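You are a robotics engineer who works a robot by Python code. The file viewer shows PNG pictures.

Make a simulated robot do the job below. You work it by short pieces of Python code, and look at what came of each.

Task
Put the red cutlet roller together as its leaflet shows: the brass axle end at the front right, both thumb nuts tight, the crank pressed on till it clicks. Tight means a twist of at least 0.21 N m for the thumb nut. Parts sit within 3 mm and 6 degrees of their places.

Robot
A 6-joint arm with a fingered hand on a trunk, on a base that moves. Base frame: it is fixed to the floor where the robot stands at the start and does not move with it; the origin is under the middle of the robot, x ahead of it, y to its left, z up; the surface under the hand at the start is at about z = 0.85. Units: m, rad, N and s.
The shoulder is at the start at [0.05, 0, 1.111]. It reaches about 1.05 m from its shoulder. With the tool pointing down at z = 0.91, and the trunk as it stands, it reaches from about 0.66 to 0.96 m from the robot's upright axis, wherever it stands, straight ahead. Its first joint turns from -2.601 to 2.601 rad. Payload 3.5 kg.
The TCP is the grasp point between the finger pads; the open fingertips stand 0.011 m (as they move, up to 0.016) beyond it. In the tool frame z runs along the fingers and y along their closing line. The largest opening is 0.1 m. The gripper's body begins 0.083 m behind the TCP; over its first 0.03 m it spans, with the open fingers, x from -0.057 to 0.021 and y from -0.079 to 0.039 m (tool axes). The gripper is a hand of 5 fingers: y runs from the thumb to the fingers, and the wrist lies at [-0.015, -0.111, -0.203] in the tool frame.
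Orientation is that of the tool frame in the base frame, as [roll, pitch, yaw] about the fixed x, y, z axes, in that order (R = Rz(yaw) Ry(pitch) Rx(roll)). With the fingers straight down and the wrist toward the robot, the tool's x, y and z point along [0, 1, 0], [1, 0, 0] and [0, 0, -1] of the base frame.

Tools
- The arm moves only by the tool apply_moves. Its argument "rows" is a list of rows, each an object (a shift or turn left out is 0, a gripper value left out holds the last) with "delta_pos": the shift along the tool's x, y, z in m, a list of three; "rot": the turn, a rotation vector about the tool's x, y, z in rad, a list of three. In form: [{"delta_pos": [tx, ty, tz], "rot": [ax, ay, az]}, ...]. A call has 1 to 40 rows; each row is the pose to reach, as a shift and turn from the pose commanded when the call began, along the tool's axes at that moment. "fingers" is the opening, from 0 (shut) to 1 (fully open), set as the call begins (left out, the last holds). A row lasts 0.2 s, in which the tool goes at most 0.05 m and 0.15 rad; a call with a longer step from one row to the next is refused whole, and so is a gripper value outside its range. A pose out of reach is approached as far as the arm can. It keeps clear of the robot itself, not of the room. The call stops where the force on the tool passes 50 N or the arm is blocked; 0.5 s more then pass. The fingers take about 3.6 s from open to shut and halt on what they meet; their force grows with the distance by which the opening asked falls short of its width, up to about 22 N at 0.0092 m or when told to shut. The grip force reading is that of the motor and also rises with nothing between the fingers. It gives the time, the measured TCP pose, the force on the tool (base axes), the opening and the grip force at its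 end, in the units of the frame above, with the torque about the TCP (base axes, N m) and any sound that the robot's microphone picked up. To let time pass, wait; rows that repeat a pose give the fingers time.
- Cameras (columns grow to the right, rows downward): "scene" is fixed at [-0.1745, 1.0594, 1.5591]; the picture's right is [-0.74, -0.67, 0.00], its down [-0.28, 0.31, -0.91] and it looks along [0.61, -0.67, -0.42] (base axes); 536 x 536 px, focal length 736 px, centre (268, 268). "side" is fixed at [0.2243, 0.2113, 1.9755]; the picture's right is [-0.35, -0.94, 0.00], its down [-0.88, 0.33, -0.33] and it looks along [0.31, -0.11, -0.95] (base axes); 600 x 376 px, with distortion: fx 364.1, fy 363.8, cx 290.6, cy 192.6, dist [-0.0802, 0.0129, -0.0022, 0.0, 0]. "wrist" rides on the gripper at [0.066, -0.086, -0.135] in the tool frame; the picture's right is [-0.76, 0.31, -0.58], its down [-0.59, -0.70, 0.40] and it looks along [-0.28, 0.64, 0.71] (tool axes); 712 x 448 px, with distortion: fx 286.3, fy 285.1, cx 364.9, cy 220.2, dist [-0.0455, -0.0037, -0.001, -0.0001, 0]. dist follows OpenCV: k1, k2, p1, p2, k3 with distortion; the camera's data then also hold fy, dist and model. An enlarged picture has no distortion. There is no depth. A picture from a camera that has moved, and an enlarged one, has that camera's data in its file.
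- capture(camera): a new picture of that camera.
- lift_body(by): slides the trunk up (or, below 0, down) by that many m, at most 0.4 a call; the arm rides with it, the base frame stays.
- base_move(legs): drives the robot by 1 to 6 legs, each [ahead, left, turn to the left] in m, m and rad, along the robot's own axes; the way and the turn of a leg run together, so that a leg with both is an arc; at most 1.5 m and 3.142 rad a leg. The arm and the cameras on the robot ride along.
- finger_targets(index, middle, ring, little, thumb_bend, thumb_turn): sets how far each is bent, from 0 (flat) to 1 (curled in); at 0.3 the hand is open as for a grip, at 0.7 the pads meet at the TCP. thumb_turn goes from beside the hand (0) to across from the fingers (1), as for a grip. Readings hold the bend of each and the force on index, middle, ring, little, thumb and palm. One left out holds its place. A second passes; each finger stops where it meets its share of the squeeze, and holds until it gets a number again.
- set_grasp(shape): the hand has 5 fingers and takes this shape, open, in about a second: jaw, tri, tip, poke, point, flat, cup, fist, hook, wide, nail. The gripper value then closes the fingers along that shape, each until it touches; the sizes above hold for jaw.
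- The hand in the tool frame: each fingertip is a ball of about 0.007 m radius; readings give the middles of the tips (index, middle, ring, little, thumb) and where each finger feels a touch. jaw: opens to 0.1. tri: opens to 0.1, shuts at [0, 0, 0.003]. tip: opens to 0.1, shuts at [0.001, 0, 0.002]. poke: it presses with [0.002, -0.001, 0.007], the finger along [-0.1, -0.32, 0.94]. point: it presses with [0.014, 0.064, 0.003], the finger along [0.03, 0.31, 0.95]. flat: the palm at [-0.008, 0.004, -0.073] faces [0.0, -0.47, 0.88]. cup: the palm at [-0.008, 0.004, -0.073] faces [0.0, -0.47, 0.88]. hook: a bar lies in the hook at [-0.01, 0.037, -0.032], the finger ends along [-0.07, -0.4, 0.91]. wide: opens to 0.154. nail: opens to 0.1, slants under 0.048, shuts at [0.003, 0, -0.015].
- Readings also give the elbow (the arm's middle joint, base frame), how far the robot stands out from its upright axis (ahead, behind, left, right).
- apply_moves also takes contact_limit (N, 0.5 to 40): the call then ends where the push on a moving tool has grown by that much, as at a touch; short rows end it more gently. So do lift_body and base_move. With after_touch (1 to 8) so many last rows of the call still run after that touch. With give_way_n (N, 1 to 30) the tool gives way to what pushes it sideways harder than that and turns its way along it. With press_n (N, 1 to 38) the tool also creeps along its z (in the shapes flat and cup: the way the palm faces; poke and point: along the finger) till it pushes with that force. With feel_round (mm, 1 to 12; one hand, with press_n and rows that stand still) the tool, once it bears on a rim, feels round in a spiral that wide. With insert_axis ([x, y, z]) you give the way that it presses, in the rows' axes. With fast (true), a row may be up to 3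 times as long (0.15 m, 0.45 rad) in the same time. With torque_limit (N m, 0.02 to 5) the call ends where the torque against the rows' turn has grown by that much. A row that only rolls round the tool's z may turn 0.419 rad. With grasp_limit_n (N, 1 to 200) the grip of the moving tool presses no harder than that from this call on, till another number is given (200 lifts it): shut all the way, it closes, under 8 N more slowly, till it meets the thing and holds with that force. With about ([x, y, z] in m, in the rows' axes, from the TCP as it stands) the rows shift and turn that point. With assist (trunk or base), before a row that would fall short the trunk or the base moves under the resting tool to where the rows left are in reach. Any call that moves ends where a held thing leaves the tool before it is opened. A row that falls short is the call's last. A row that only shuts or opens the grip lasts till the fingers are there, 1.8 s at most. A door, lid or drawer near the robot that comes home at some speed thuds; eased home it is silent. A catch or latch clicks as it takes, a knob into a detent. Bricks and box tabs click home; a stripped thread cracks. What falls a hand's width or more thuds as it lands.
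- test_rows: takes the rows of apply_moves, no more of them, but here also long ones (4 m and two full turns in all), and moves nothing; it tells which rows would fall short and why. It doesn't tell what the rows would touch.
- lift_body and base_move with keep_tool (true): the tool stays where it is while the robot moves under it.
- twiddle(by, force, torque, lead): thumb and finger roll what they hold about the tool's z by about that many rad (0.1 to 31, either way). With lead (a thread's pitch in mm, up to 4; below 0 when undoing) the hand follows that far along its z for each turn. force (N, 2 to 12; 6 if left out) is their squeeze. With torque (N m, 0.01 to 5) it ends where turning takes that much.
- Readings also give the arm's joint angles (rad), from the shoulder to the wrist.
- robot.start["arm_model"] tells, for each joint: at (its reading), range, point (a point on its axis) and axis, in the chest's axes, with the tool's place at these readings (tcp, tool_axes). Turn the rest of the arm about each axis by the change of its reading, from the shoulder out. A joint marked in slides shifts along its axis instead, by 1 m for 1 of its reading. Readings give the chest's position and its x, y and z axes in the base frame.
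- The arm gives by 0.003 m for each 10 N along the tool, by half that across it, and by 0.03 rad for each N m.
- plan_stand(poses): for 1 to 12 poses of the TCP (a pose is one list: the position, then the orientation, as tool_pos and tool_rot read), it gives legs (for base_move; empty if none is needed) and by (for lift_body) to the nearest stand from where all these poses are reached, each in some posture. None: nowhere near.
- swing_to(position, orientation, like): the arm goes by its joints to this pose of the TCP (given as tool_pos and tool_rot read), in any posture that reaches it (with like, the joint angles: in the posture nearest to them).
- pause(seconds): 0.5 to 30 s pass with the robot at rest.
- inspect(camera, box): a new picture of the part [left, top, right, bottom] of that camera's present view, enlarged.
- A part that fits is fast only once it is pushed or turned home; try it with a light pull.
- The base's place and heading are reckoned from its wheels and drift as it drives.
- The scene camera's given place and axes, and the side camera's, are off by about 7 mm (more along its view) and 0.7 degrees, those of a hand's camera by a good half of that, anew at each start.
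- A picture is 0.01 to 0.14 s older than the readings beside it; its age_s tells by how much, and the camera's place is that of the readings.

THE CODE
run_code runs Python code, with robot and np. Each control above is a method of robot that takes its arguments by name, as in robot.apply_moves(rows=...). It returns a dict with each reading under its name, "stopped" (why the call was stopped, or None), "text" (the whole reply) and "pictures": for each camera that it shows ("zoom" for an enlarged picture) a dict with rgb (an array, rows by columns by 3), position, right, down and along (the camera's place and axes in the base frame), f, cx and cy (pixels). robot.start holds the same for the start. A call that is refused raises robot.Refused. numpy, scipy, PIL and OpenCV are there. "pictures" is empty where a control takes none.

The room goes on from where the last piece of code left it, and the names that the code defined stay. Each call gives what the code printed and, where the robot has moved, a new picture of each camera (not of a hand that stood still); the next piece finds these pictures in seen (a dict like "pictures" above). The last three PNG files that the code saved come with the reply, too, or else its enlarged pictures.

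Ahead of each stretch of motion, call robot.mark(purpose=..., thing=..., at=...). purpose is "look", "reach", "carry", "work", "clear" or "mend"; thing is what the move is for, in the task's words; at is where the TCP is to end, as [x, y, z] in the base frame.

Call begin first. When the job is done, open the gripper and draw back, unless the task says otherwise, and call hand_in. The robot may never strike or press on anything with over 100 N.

Request:
begin()

```text
The code runs in /workdir/runs/start0.
time_s: 0.0
tool_pos: [0.6077, -0.4581, 1.2197]
tool_rot: [-3.141, -0.001, 1.57]
force: [0.8, 0.5, 0.7]
wrist_torque: [0.01, 0.0, 0.01]
opening: 0.1001
grasp_force: 0.0
shape: jaw
bend: [0.3, 0.3, 0.3, 0.3, 0.3, 0.98]
finger forces: [0.0, 0.0, 0.1, 0.0, 0.0, 0.0]
fingertips: [[0.0056, 0.0547, 0.0001], [-0.0115, 0.0569, 0.0039], [-0.028, 0.0567, -0.0001], [-0.0428, 0.0528, -0.0205], [-0.0002, -0.0579, 0.0032]]
joint angles: [0.813, 2.018, 0.0, 0.243, 0.452, -1.543, -0.714]
elbow: [0.4355, -0.4084, 1.3818]
trunk travel left (down, up): [-0.606, 0.104]
robot x, y, heading: [-0.0016, -0.0014, -0.001]
stands out: [0.679, 0.31, 0.31, 0.525]
chest position: [-0.0005, 0.0003, 1.1106]
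chest axes: [[1.0, 0.0, 0.0008], [0.0, 1.0, 0.0004], [-0.0008, -0.0004, 1.0]]
at 0 s; pictures: scene, wrist, side
```

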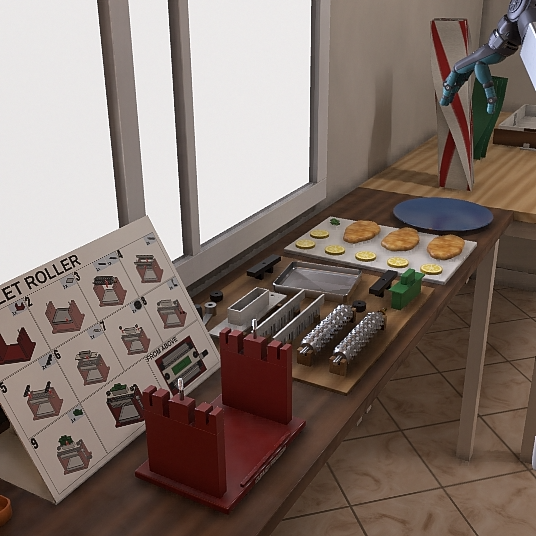

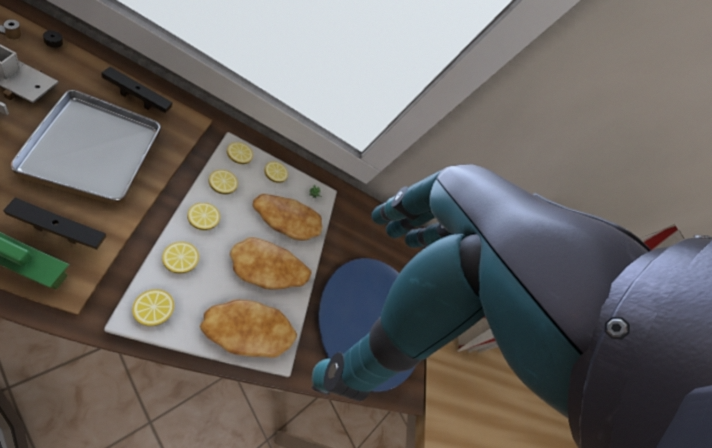

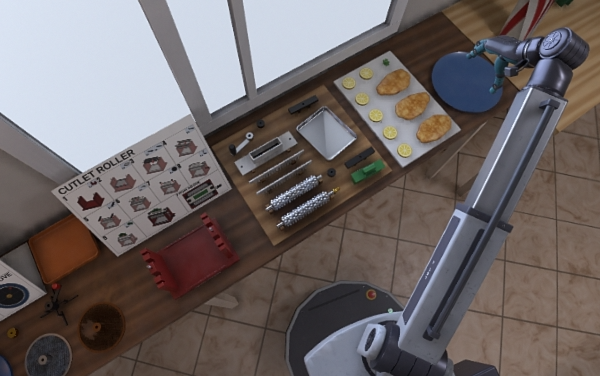

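```python
import os, cv2
from PIL import Image
print(robot.start.keys())
print(robot.start['arm_model'])
def save(p,name,scale=1):
    im=Image.fromarray(p['rgb'] if isinstance(p,dict) else p)
    if scale!=1: im=im.resize((int(im.width*scale),int(im.height*scale)),Image.LANCZOS)
    im.save(name)
r=robot.inspect(camera='scene',box=[0,210,230,510]); z1=r['pictures']['zoom']; print(r['text']); print({k:v for k,v in z1.items() if k!='rgb'}, z1['rgb'].shape)
r=robot.inspect(camera='side',box=[45,105,240,265]); z2=r['pictures']['zoom']; print(z2['rgb'].shape)
r=robot.inspect(camera='side',box=[205,80,400,250]); z3=r['pictures']['zoom']
```

```text
dict_keys(['stopped', 'text', 'time_s', 'tool_pos', 'tool_rot', 'force', 'wrist_torque', 'opening', 'grasp_force', 'shape', 'bend', 'finger forces', 'fingertips', 'joint angles', 'elbow', 'trunk travel left (down, up)', 'robot x, y, heading', 'stands out', 'chest position', 'chest axes', 'pictures', 'arm_model'])
{'at': [0.81263, 2.01812, 0.0, 0.24208, 0.45239, -1.54322, -0.71401], 'range': [[-2.56563, 2.56563], [0.66323, 2.40855], [0.0, 0.0], [0.0, 0.33161], [-2.86234, 2.86234], [-2.00713, 2.00713], [-3.00197, 3.00197]], 'point': [[0.0508, 0.0004, -0.1297], [0.0509, 0.0004, 0.0003], [0.2742, -0.2352, 0.1559], [0.4368, -0.4067, 0.2692], [0.4368, -0.4067, 0.2692], [0.4988, -0.4721, 0.3124], [0.5379, -0.4722, 0.2605]], 'axis': [[-0.0008, -0.0004, -1.0], [-0.7261, -0.6876, 0.0009], [0.0, 0.0, 0.0], [0.6203, -0.6545, 0.4323], [0.6203, -0.6545, 0.4323], [-0.5233, -0.7559, -0.3934], [0.6012, -0.0002, -0.7991]], 'slides': [False, False, False, True, False, False, False], 'tcp': [0.6099, -0.4572, 0.1094], 'tool_axes': [[0.0, 1.0, -0.0003], [1.0, 0.0, -0.0008], [-0.0008, -0.0003, -1.0]]}
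1.79 times; it has an f, cx and cy of its own
{'position': array([-0.1745,  1.0594,  1.5591]), 'right': array([-0.7419, -0.6705,  0.    ]), 'down': array([-0.2784,  0.308 , -0.9097]), 'along': array([ 0.61  , -0.6749, -0.4152]), 'f': 1315.6, 'cx': 478.8, 'cy': 103.6, 'age_s': 0.096} (536, 536, 3)
(377, 600, 3)
at 0 s; pictures: 002_zoom.png, 003_zoom.png, 004_zoom.png
```

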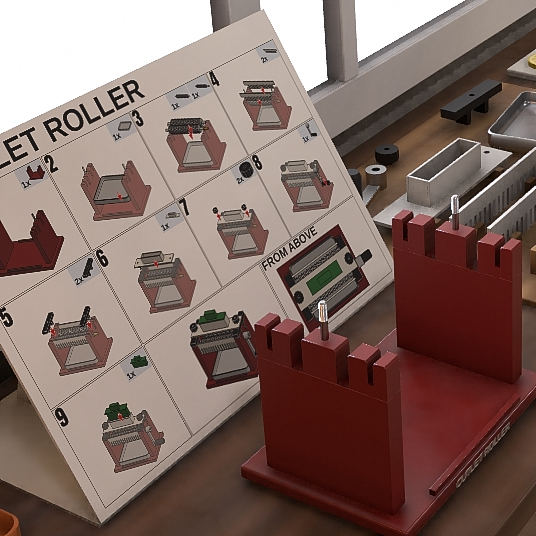

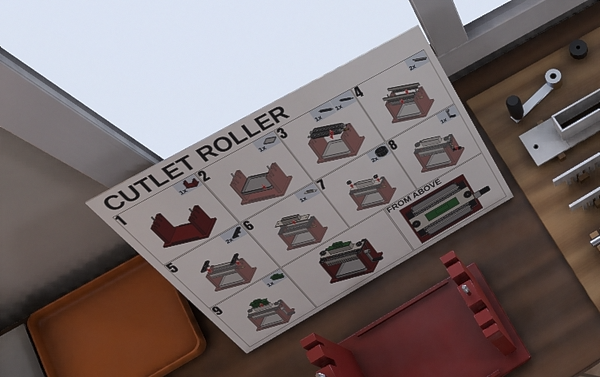

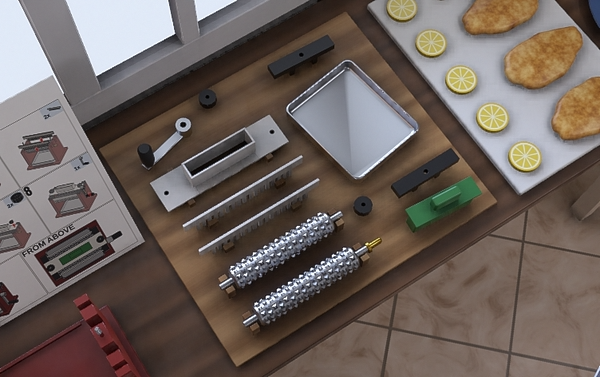

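```python
def zoom(cam,box):
    return robot.inspect(camera=cam,box=[int(b) for b in box])['pictures']['zoom']
def zc(cam,u,v,w=None):
    if cam=='scene':
        w=w or 90; return zoom(cam,[u-w/2,v-w/2,u+w/2,v+w/2])
    if cam=='side':
        w=w or 100; h=w*376/600; return zoom(cam,[u-w/2,v-h/2,u+w/2,v+h/2])
    w=w or 120; h=w*448/712; return zoom(cam,[u-w/2,v-h/2,u+w/2,v+h/2])
ps=[zc('scene',u,v,64) for u,v in [(63,312),(107,285),(147,263),(42,395),(90,362),(133,335),(170,309),(72,447),(123,400),(180,360)]]
a=np.vstack([np.hstack([p['rgb'] for p in ps[:2]]),np.hstack([p['rgb'] for p in ps[2:4]])]); save(a,'a.png')
a=np.vstack([np.hstack([p['rgb'] for p in ps[4:6]]),np.hstack([p['rgb'] for p in ps[6:8]])]); save(a,'b.png')
a=np.hstack([p['rgb'] for p in ps[8:10]]); save(a,'c.png')
```

```text
at 0 s; pictures: a.png, b.png, c.png
```

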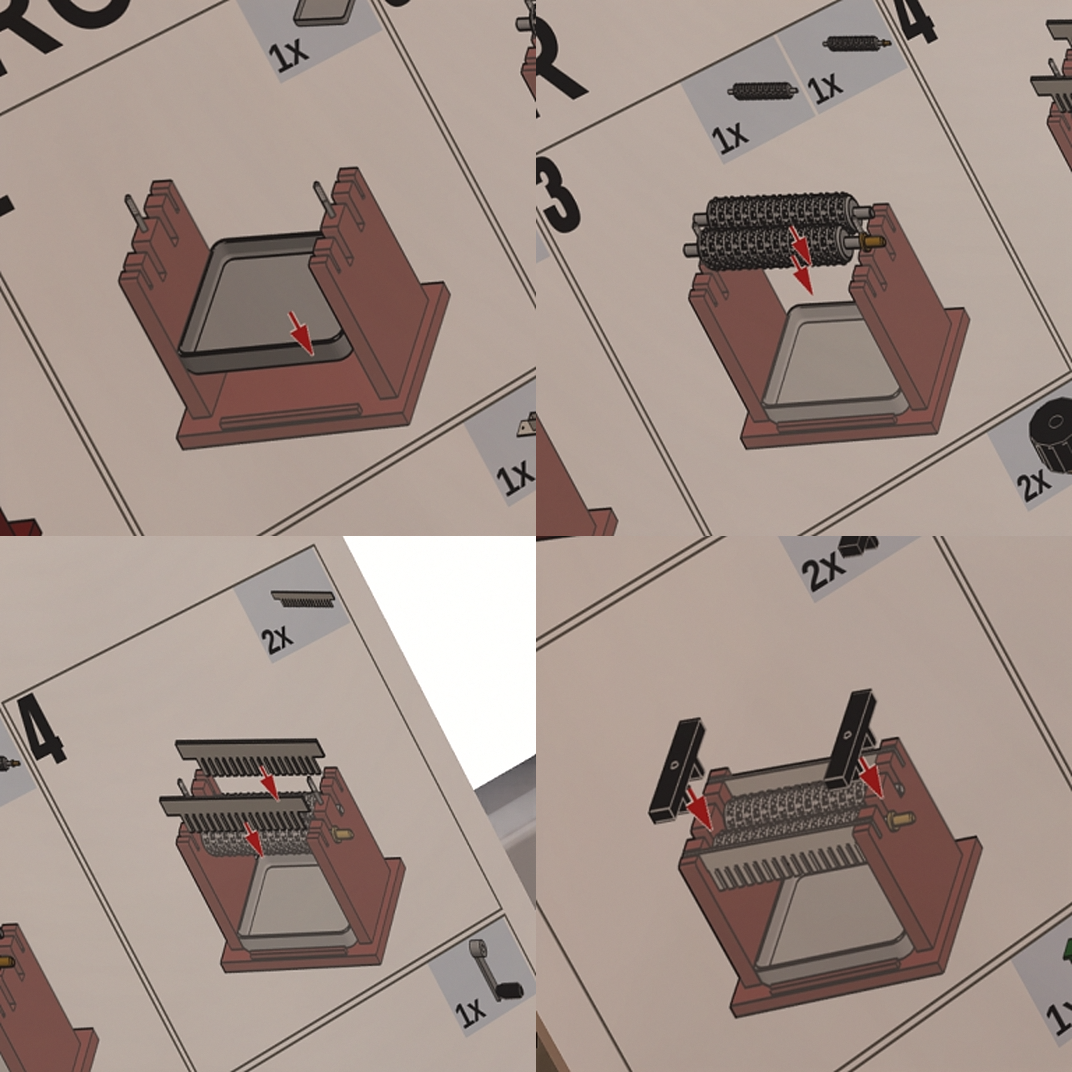

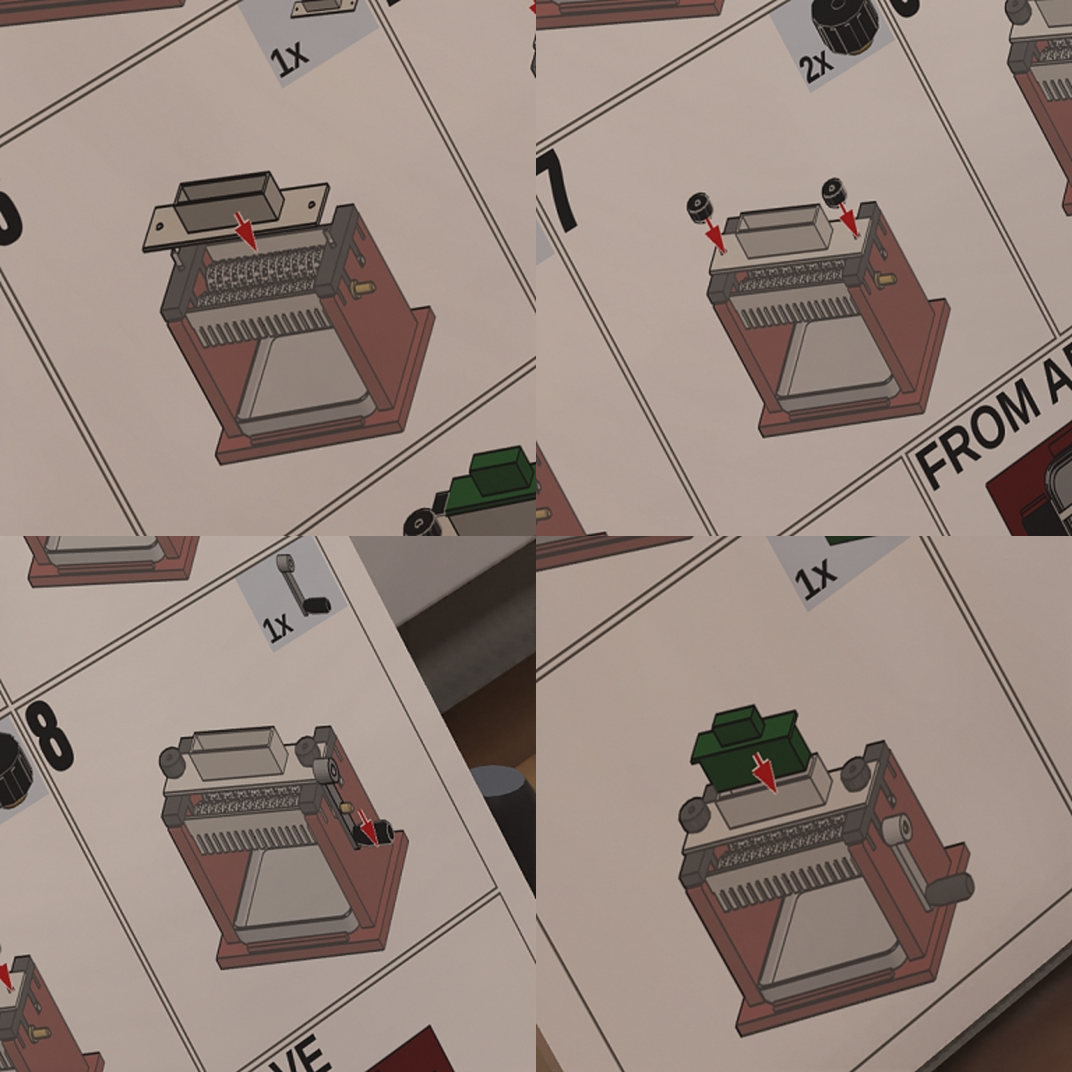

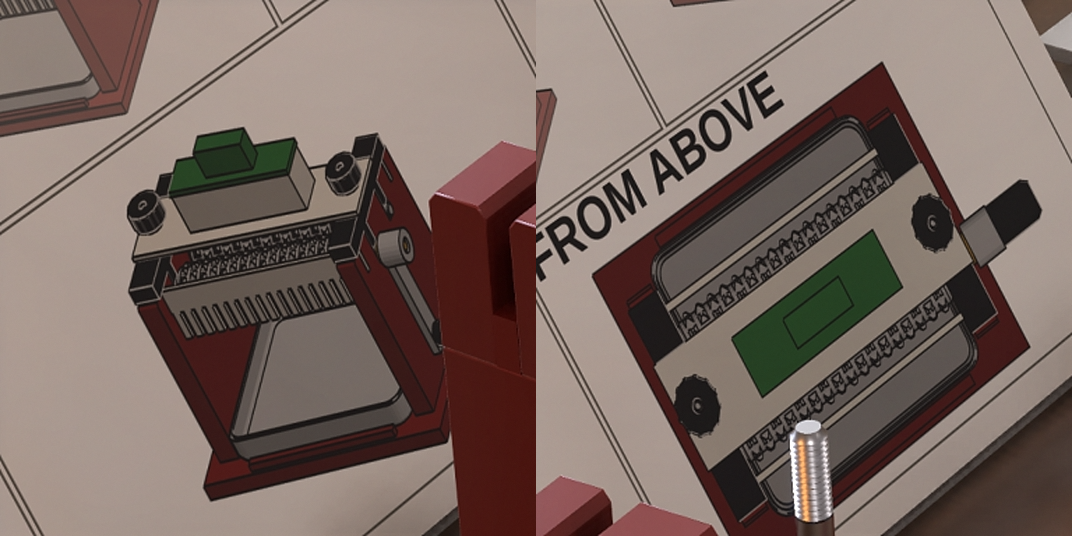

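```python
S={}
for n,(u,v,w) in dict(frameL=(185,420,110),frameR=(255,365,110),rollers=(340,335,110),combs=(270,315,110),tray=(305,280,110),green=(392,290,90),crank=(215,305,60),base=(225,455,180)).items():
    S[n]=zc('scene',u,v,w)
def grid(ps,nc=2):
    ims=[p['rgb'] if isinstance(p,dict) else p for p in ps]
    while len(ims)%nc: ims.append(np.zeros_like(ims[0]))
    return np.vstack([np.hstack(ims[i:i+nc]) for i in range(0,len(ims),nc)])
v=list(S.values())
save(grid(v[:4]),'a.png'); save(grid(v[4:]),'b.png')
```

```text
Traceback (most recent call last):
  File "code3", line 4, in <module>
    S[n]=zc('scene',u,v,w)
         ~~^^^^^^^^^^^^^^^
  File "code2", line 6, in zc
    w=w or 90; return zoom(cam,[u-w/2,v-w/2,u+w/2,v+w/2])
                      ~~~~^^^^^^^^^^^^^^^^^^^^^^^^^^^^^^^
  File "code2", line 3, in zoom
    return robot.inspect(camera=cam,box=[int(b) for b in box])['pictures']['zoom']
           ~~~~~~~~~~~~~^^^^^^^^^^^^^^^^^^^^^^^^^^^^^^^^^^^^^^
Refused: 545 is not a number from 0 to 536
at 0 s; pictures: 019_zoom.png, 020_zoom.png, 021_zoom.png
```

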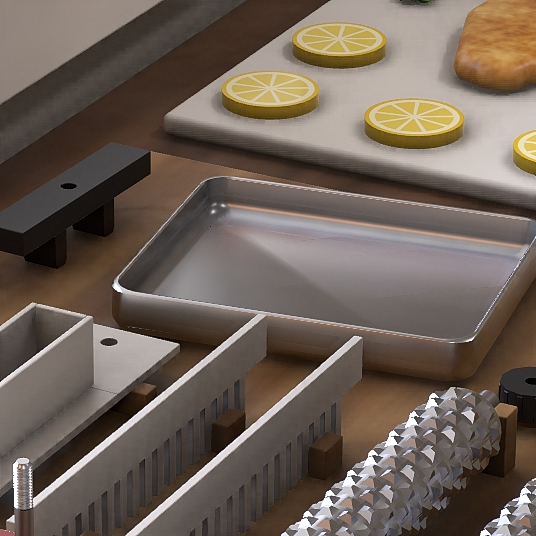

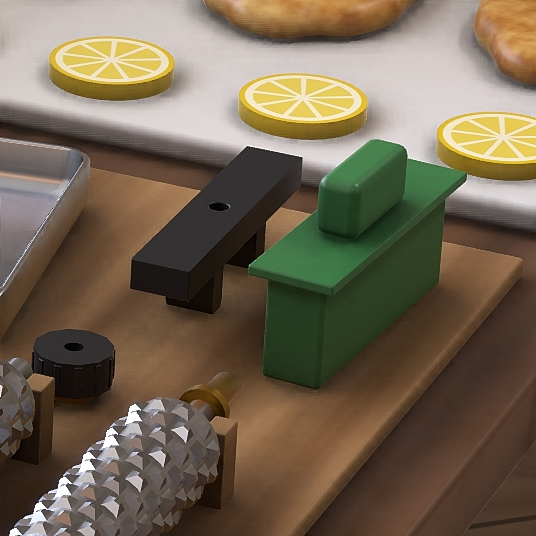

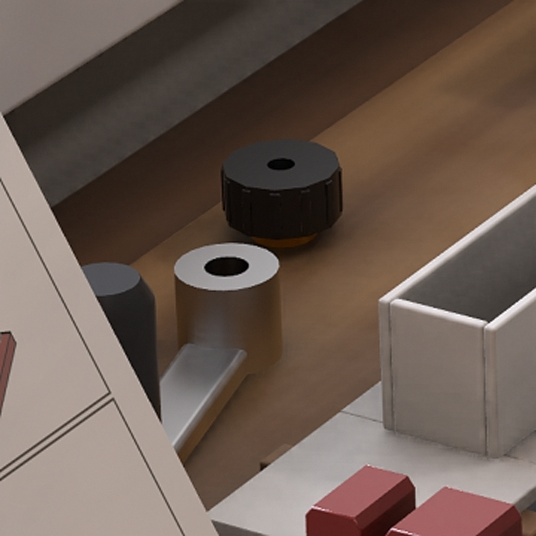

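```python
D={}
for n,(u,v,w) in dict(frameL=(160,272,100),frameR=(215,240,100),rollers=(302,202,110),combs=(275,163,110),tray=(322,128,120),green=(357,168,100),crank=(250,138,80),base=(190,256,150)).items():
    D[n]=zc('side',u,v,w)
v=list(D.values())
save(grid(v[:4]),'c.png'); save(grid(v[4:]),'d.png')
for k,p in D.items(): print(k,p['rgb'].shape,p['f'],p['cx'],p['cy'],p['along'],p['right'])
```

```text
Traceback (most recent call last):
  File "code4", line 6, in <module>
    save(grid(v[:4]),'c.png'); save(grid(v[4:]),'d.png')
         ^^^^
NameError: name 'grid' is not defined
at 0 s; pictures: 027_zoom.png, 028_zoom.png, 029_zoom.png
```

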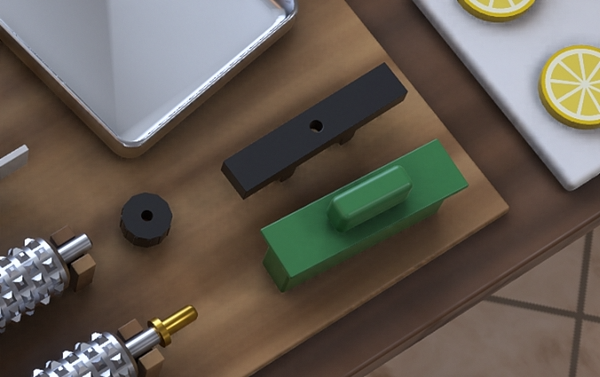

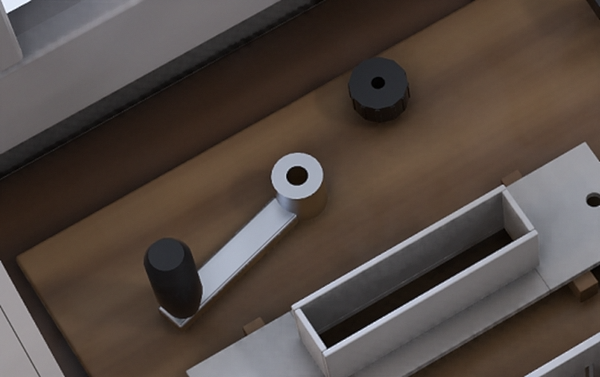

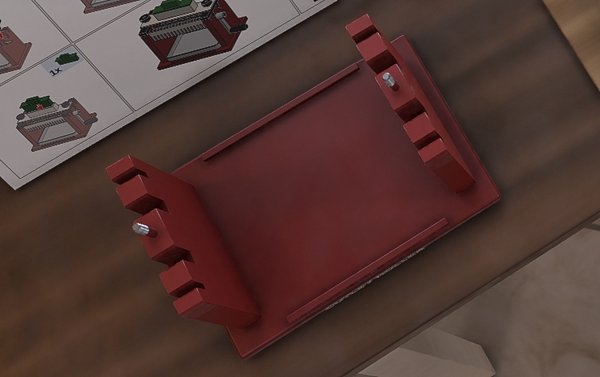

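```python
def grid(ps,nc=2):
    ims=[p['rgb'] if isinstance(p,dict) else p for p in ps]
    H=max(i.shape[0] for i in ims);W=max(i.shape[1] for i in ims)
    ims=[np.pad(i,((0,H-i.shape[0]),(0,W-i.shape[1]),(0,0))) for i in ims]
    while len(ims)%nc: ims.append(np.zeros_like(ims[0]))
    return np.vstack([np.hstack(ims[i:i+nc]) for i in range(0,len(ims),nc)])
S['base']=zc('scene',222,430,190)
save(S['frameL'],'a.png',2);save(S['frameR'],'b.png',2);save(S['base'],'c.png',2)
for k,p in D.items(): print(k,p['rgb'].shape,p['f'],p['cx'],p['cy'],p['along'],p['right'])
```

```text
frameL (377, 600, 3) 2068.8 1058.2 -271.3 [ 0.3057 -0.1148 -0.9452] [-0.3517 -0.9361  0.    ]
frameR (377, 600, 3) 2132.6 748.0 -90.3 [ 0.3057 -0.1148 -0.9452] [-0.3517 -0.9361  0.    ]
rollers (377, 600, 3) 1977.1 237.6 139.3 [ 0.3057 -0.1148 -0.9452] [-0.3517 -0.9361  0.    ]
combs (377, 600, 3) 1977.1 385.2 352.5 [ 0.3057 -0.1148 -0.9452] [-0.3517 -0.9361  0.    ]
tray (377, 600, 3) 1804.1 142.4 513.5 [ 0.3057 -0.1148 -0.9452] [-0.3517 -0.9361  0.    ]
green (377, 600, 3) 2153.7 -96.2 337.6 [ 0.3057 -0.1148 -0.9452] [-0.3517 -0.9361  0.    ]
crank (377, 600, 3) 2661.9 598.8 593.1 [ 0.3057 -0.1148 -0.9452] [-0.3517 -0.9361  0.    ]
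base (377, 600, 3) 1405.9 697.9 -63.4 [ 0.3057 -0.1148 -0.9452] [-0.3517 -0.9361  0.    ]
at 0 s; pictures: a.png, b.png, c.png
```

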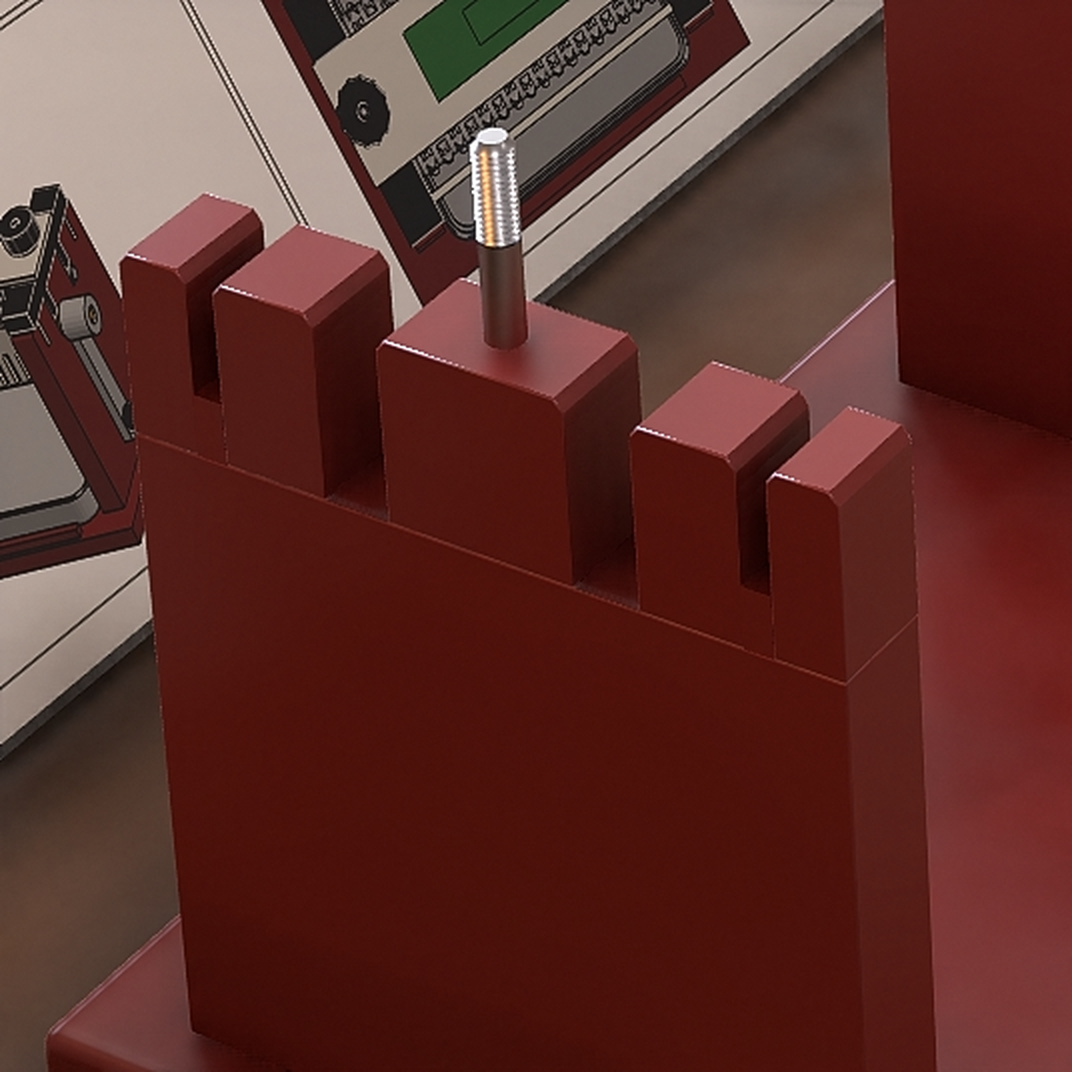

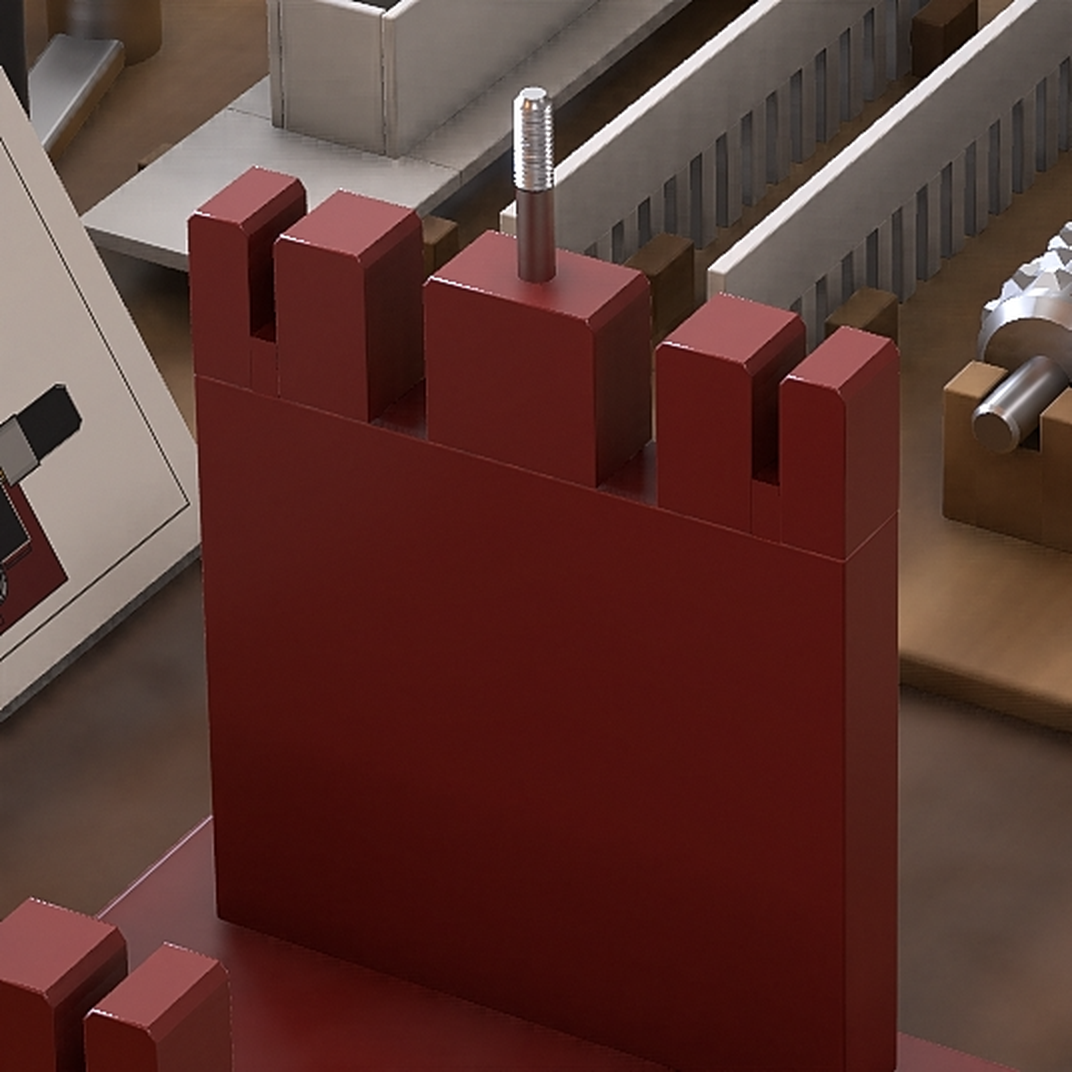

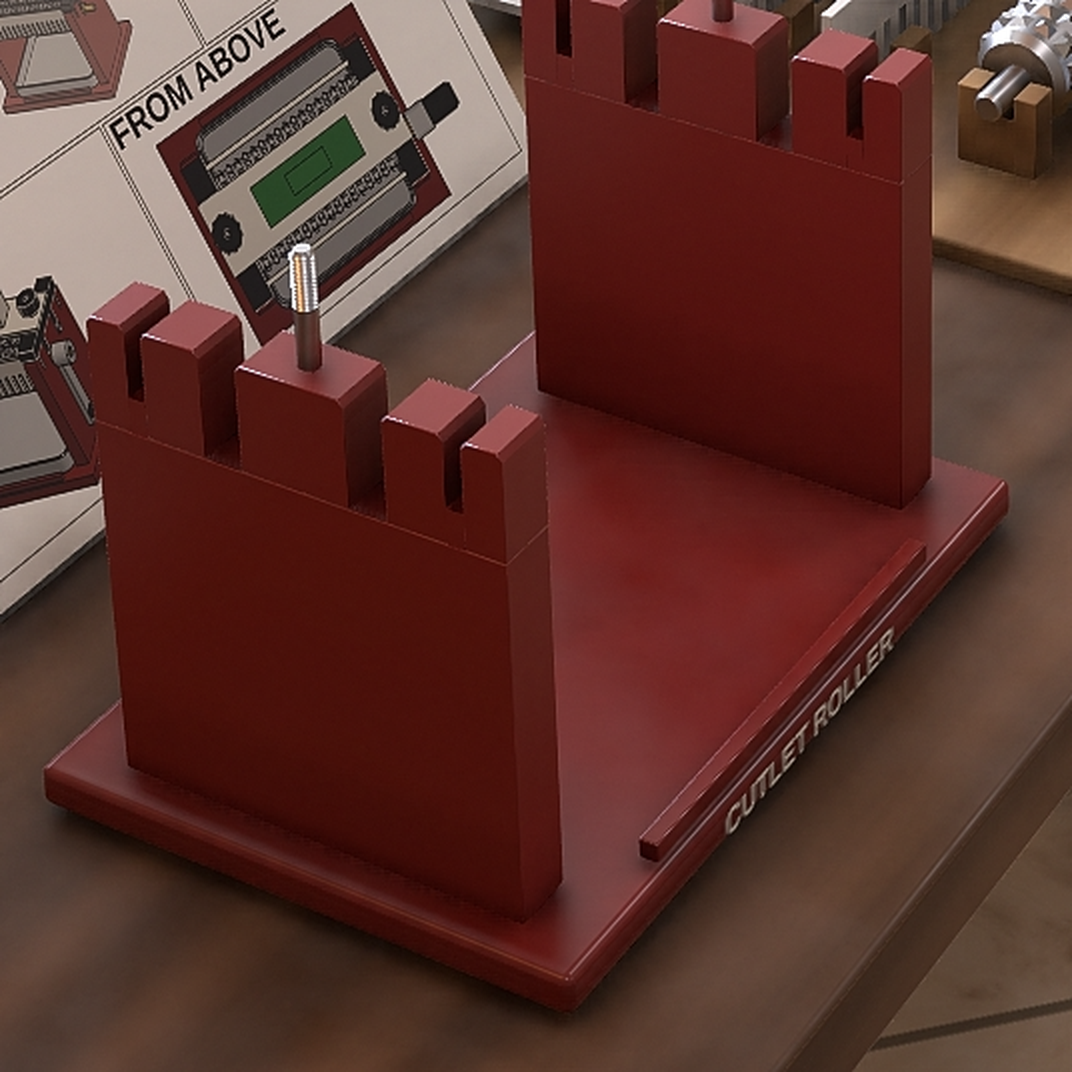

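```python
save(D['frameL'],'a.png',2);save(D['frameR'],'b.png',2);save(D['base'],'c.png',2)
```

```text
at 0 s; pictures: a.png, b.png, c.png
```

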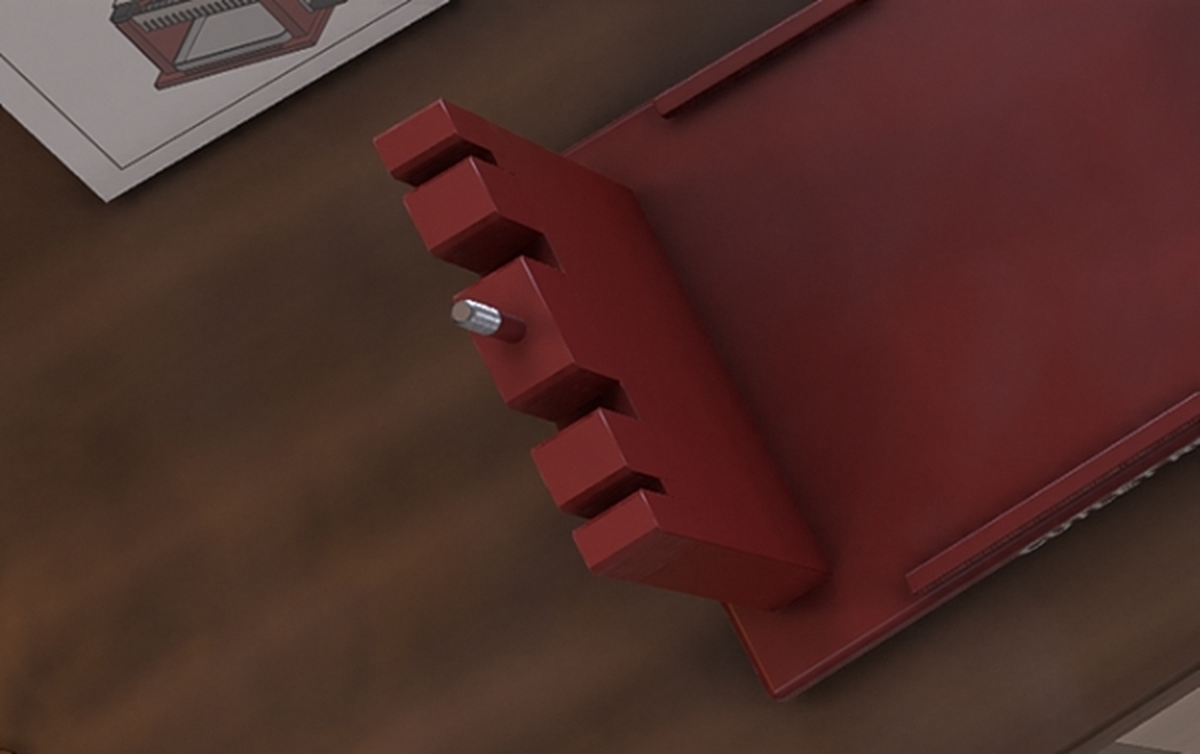

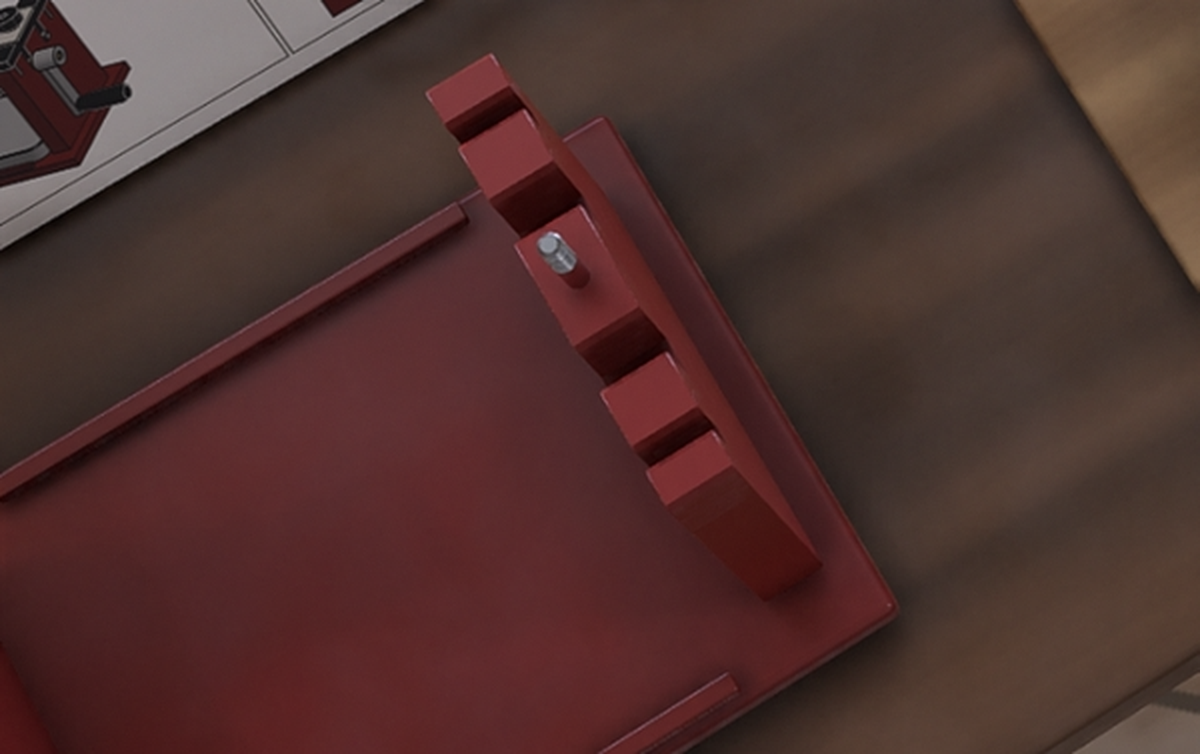

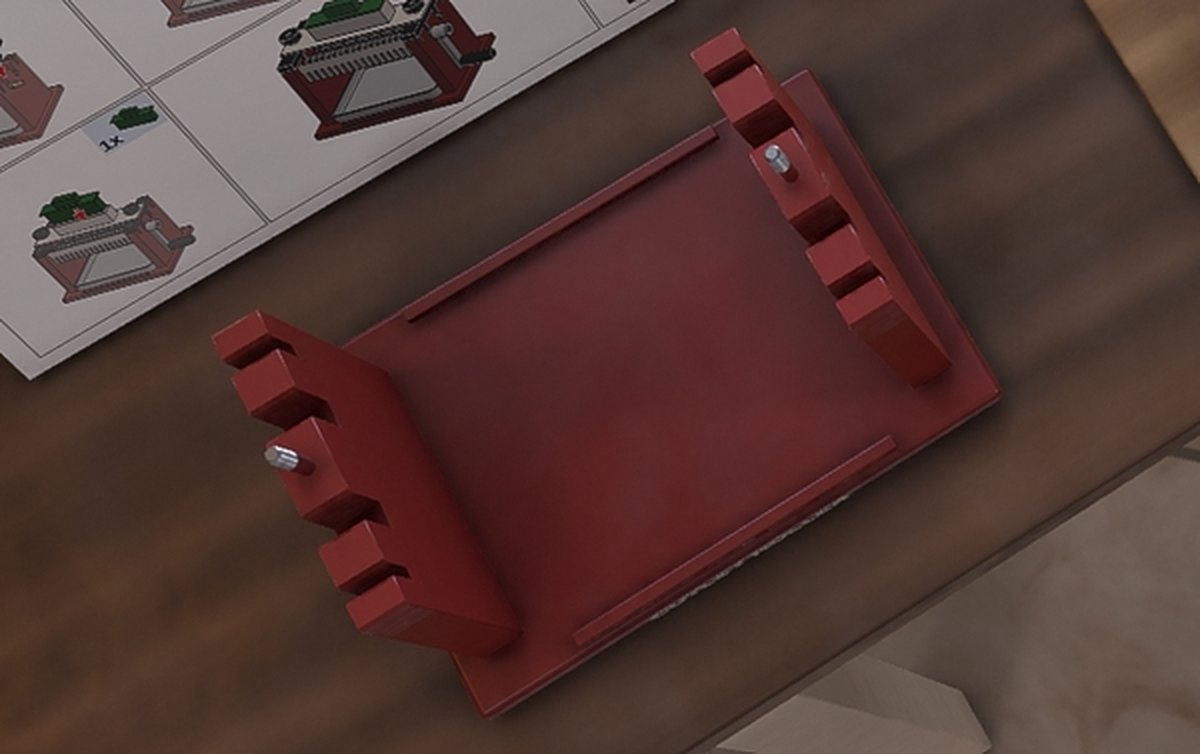

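```python
save(D['rollers'],'a.png',2);save(D['combs'],'b.png',2);save(D['tray'],'c.png',2)
```

```text
at 0 s; pictures: a.png, b.png, c.png
```

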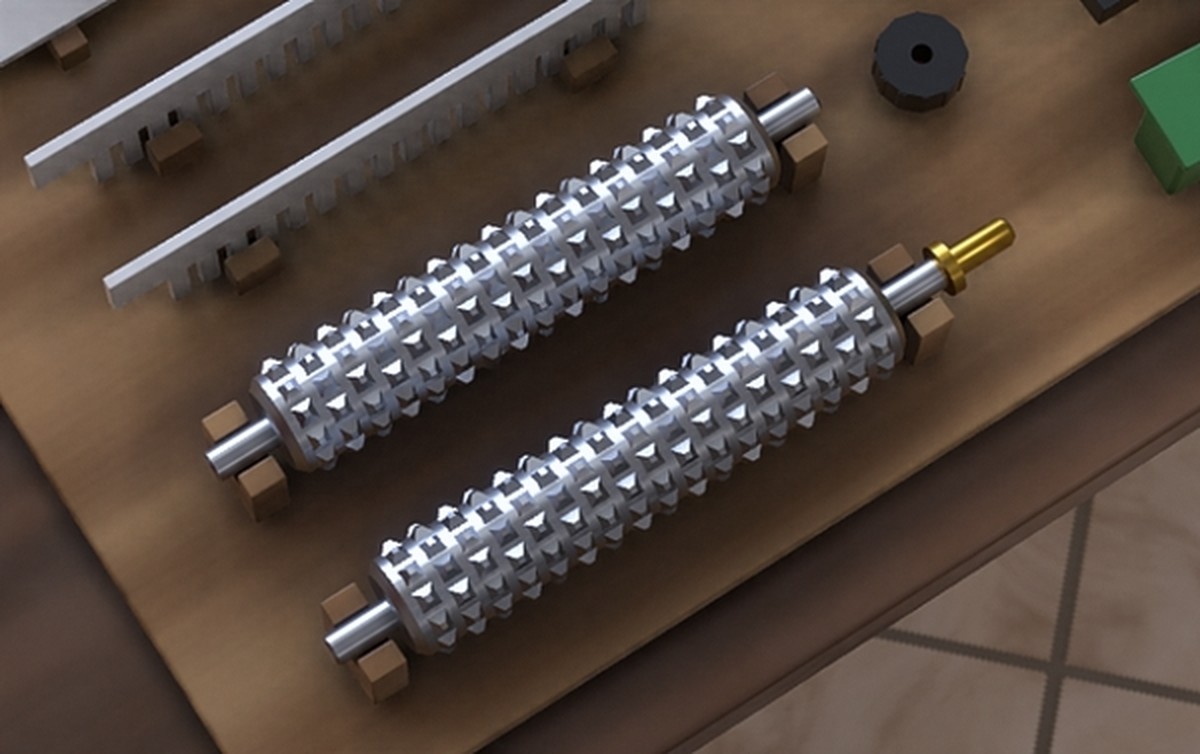

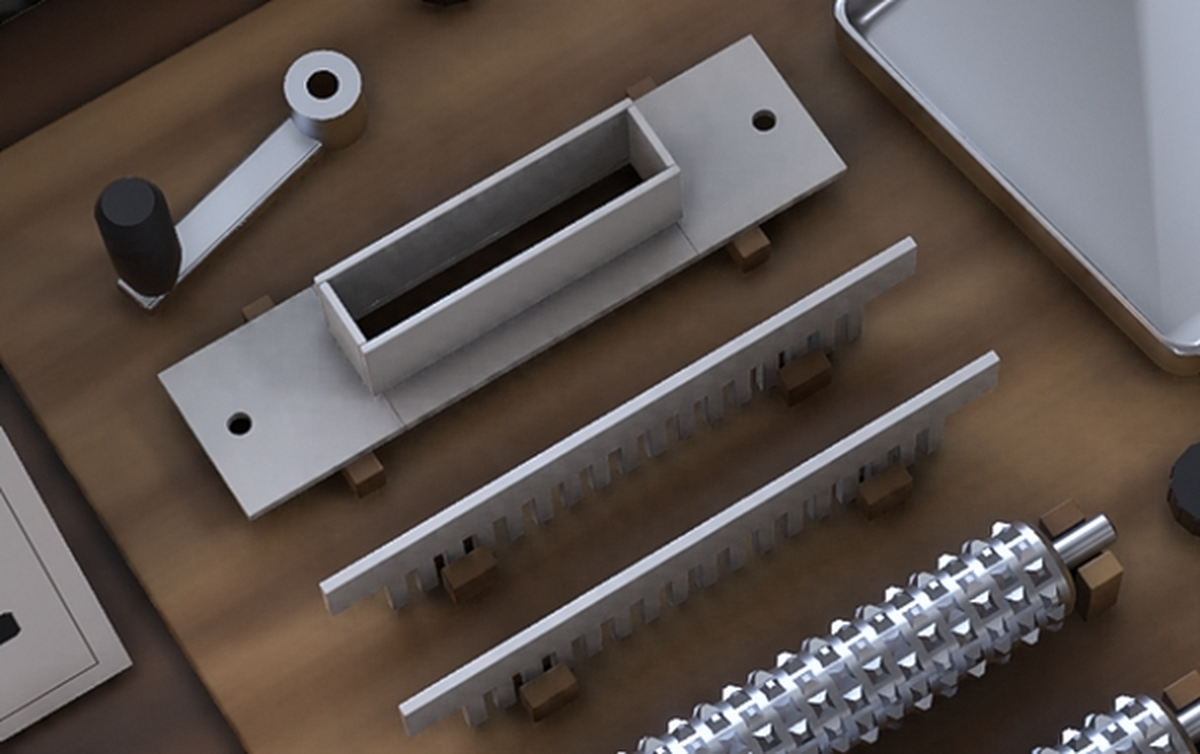

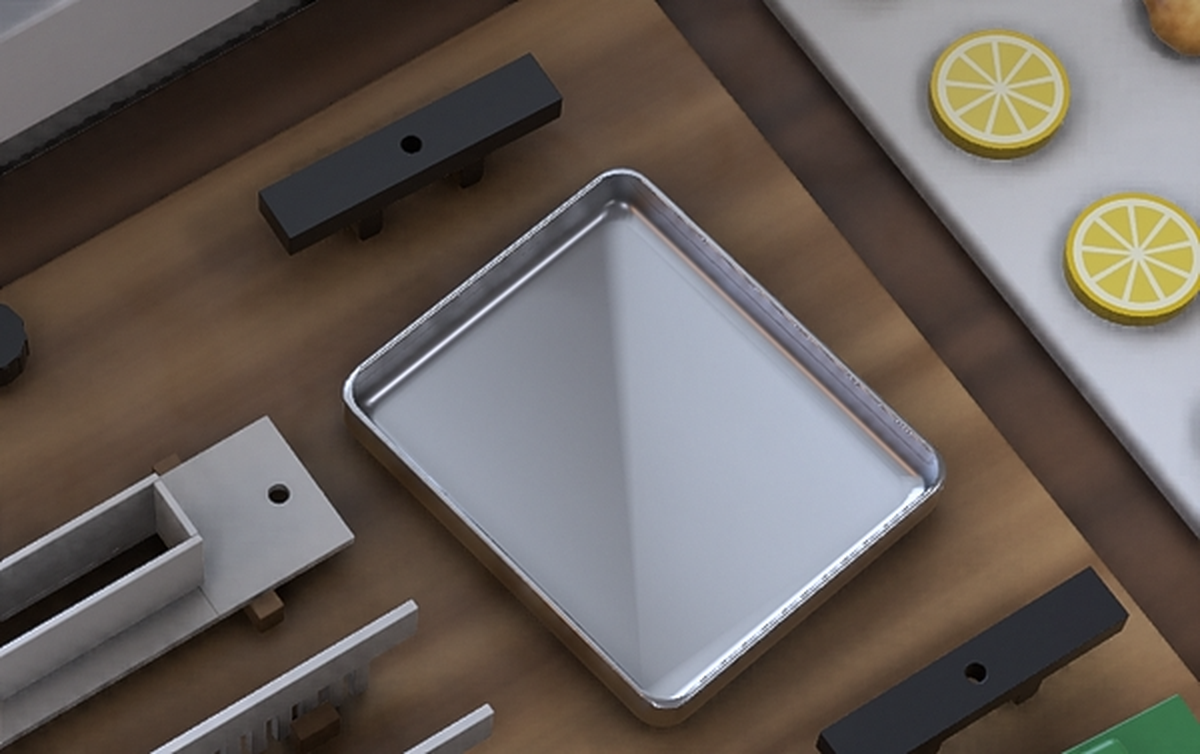

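```python
S['tray']=zc('scene',305,280,130)
save(S['rollers'],'a.png',2);save(S['combs'],'b.png',2);save(S['tray'],'c.png',2)
```

```text
at 0 s; pictures: a.png, b.png, c.png
```

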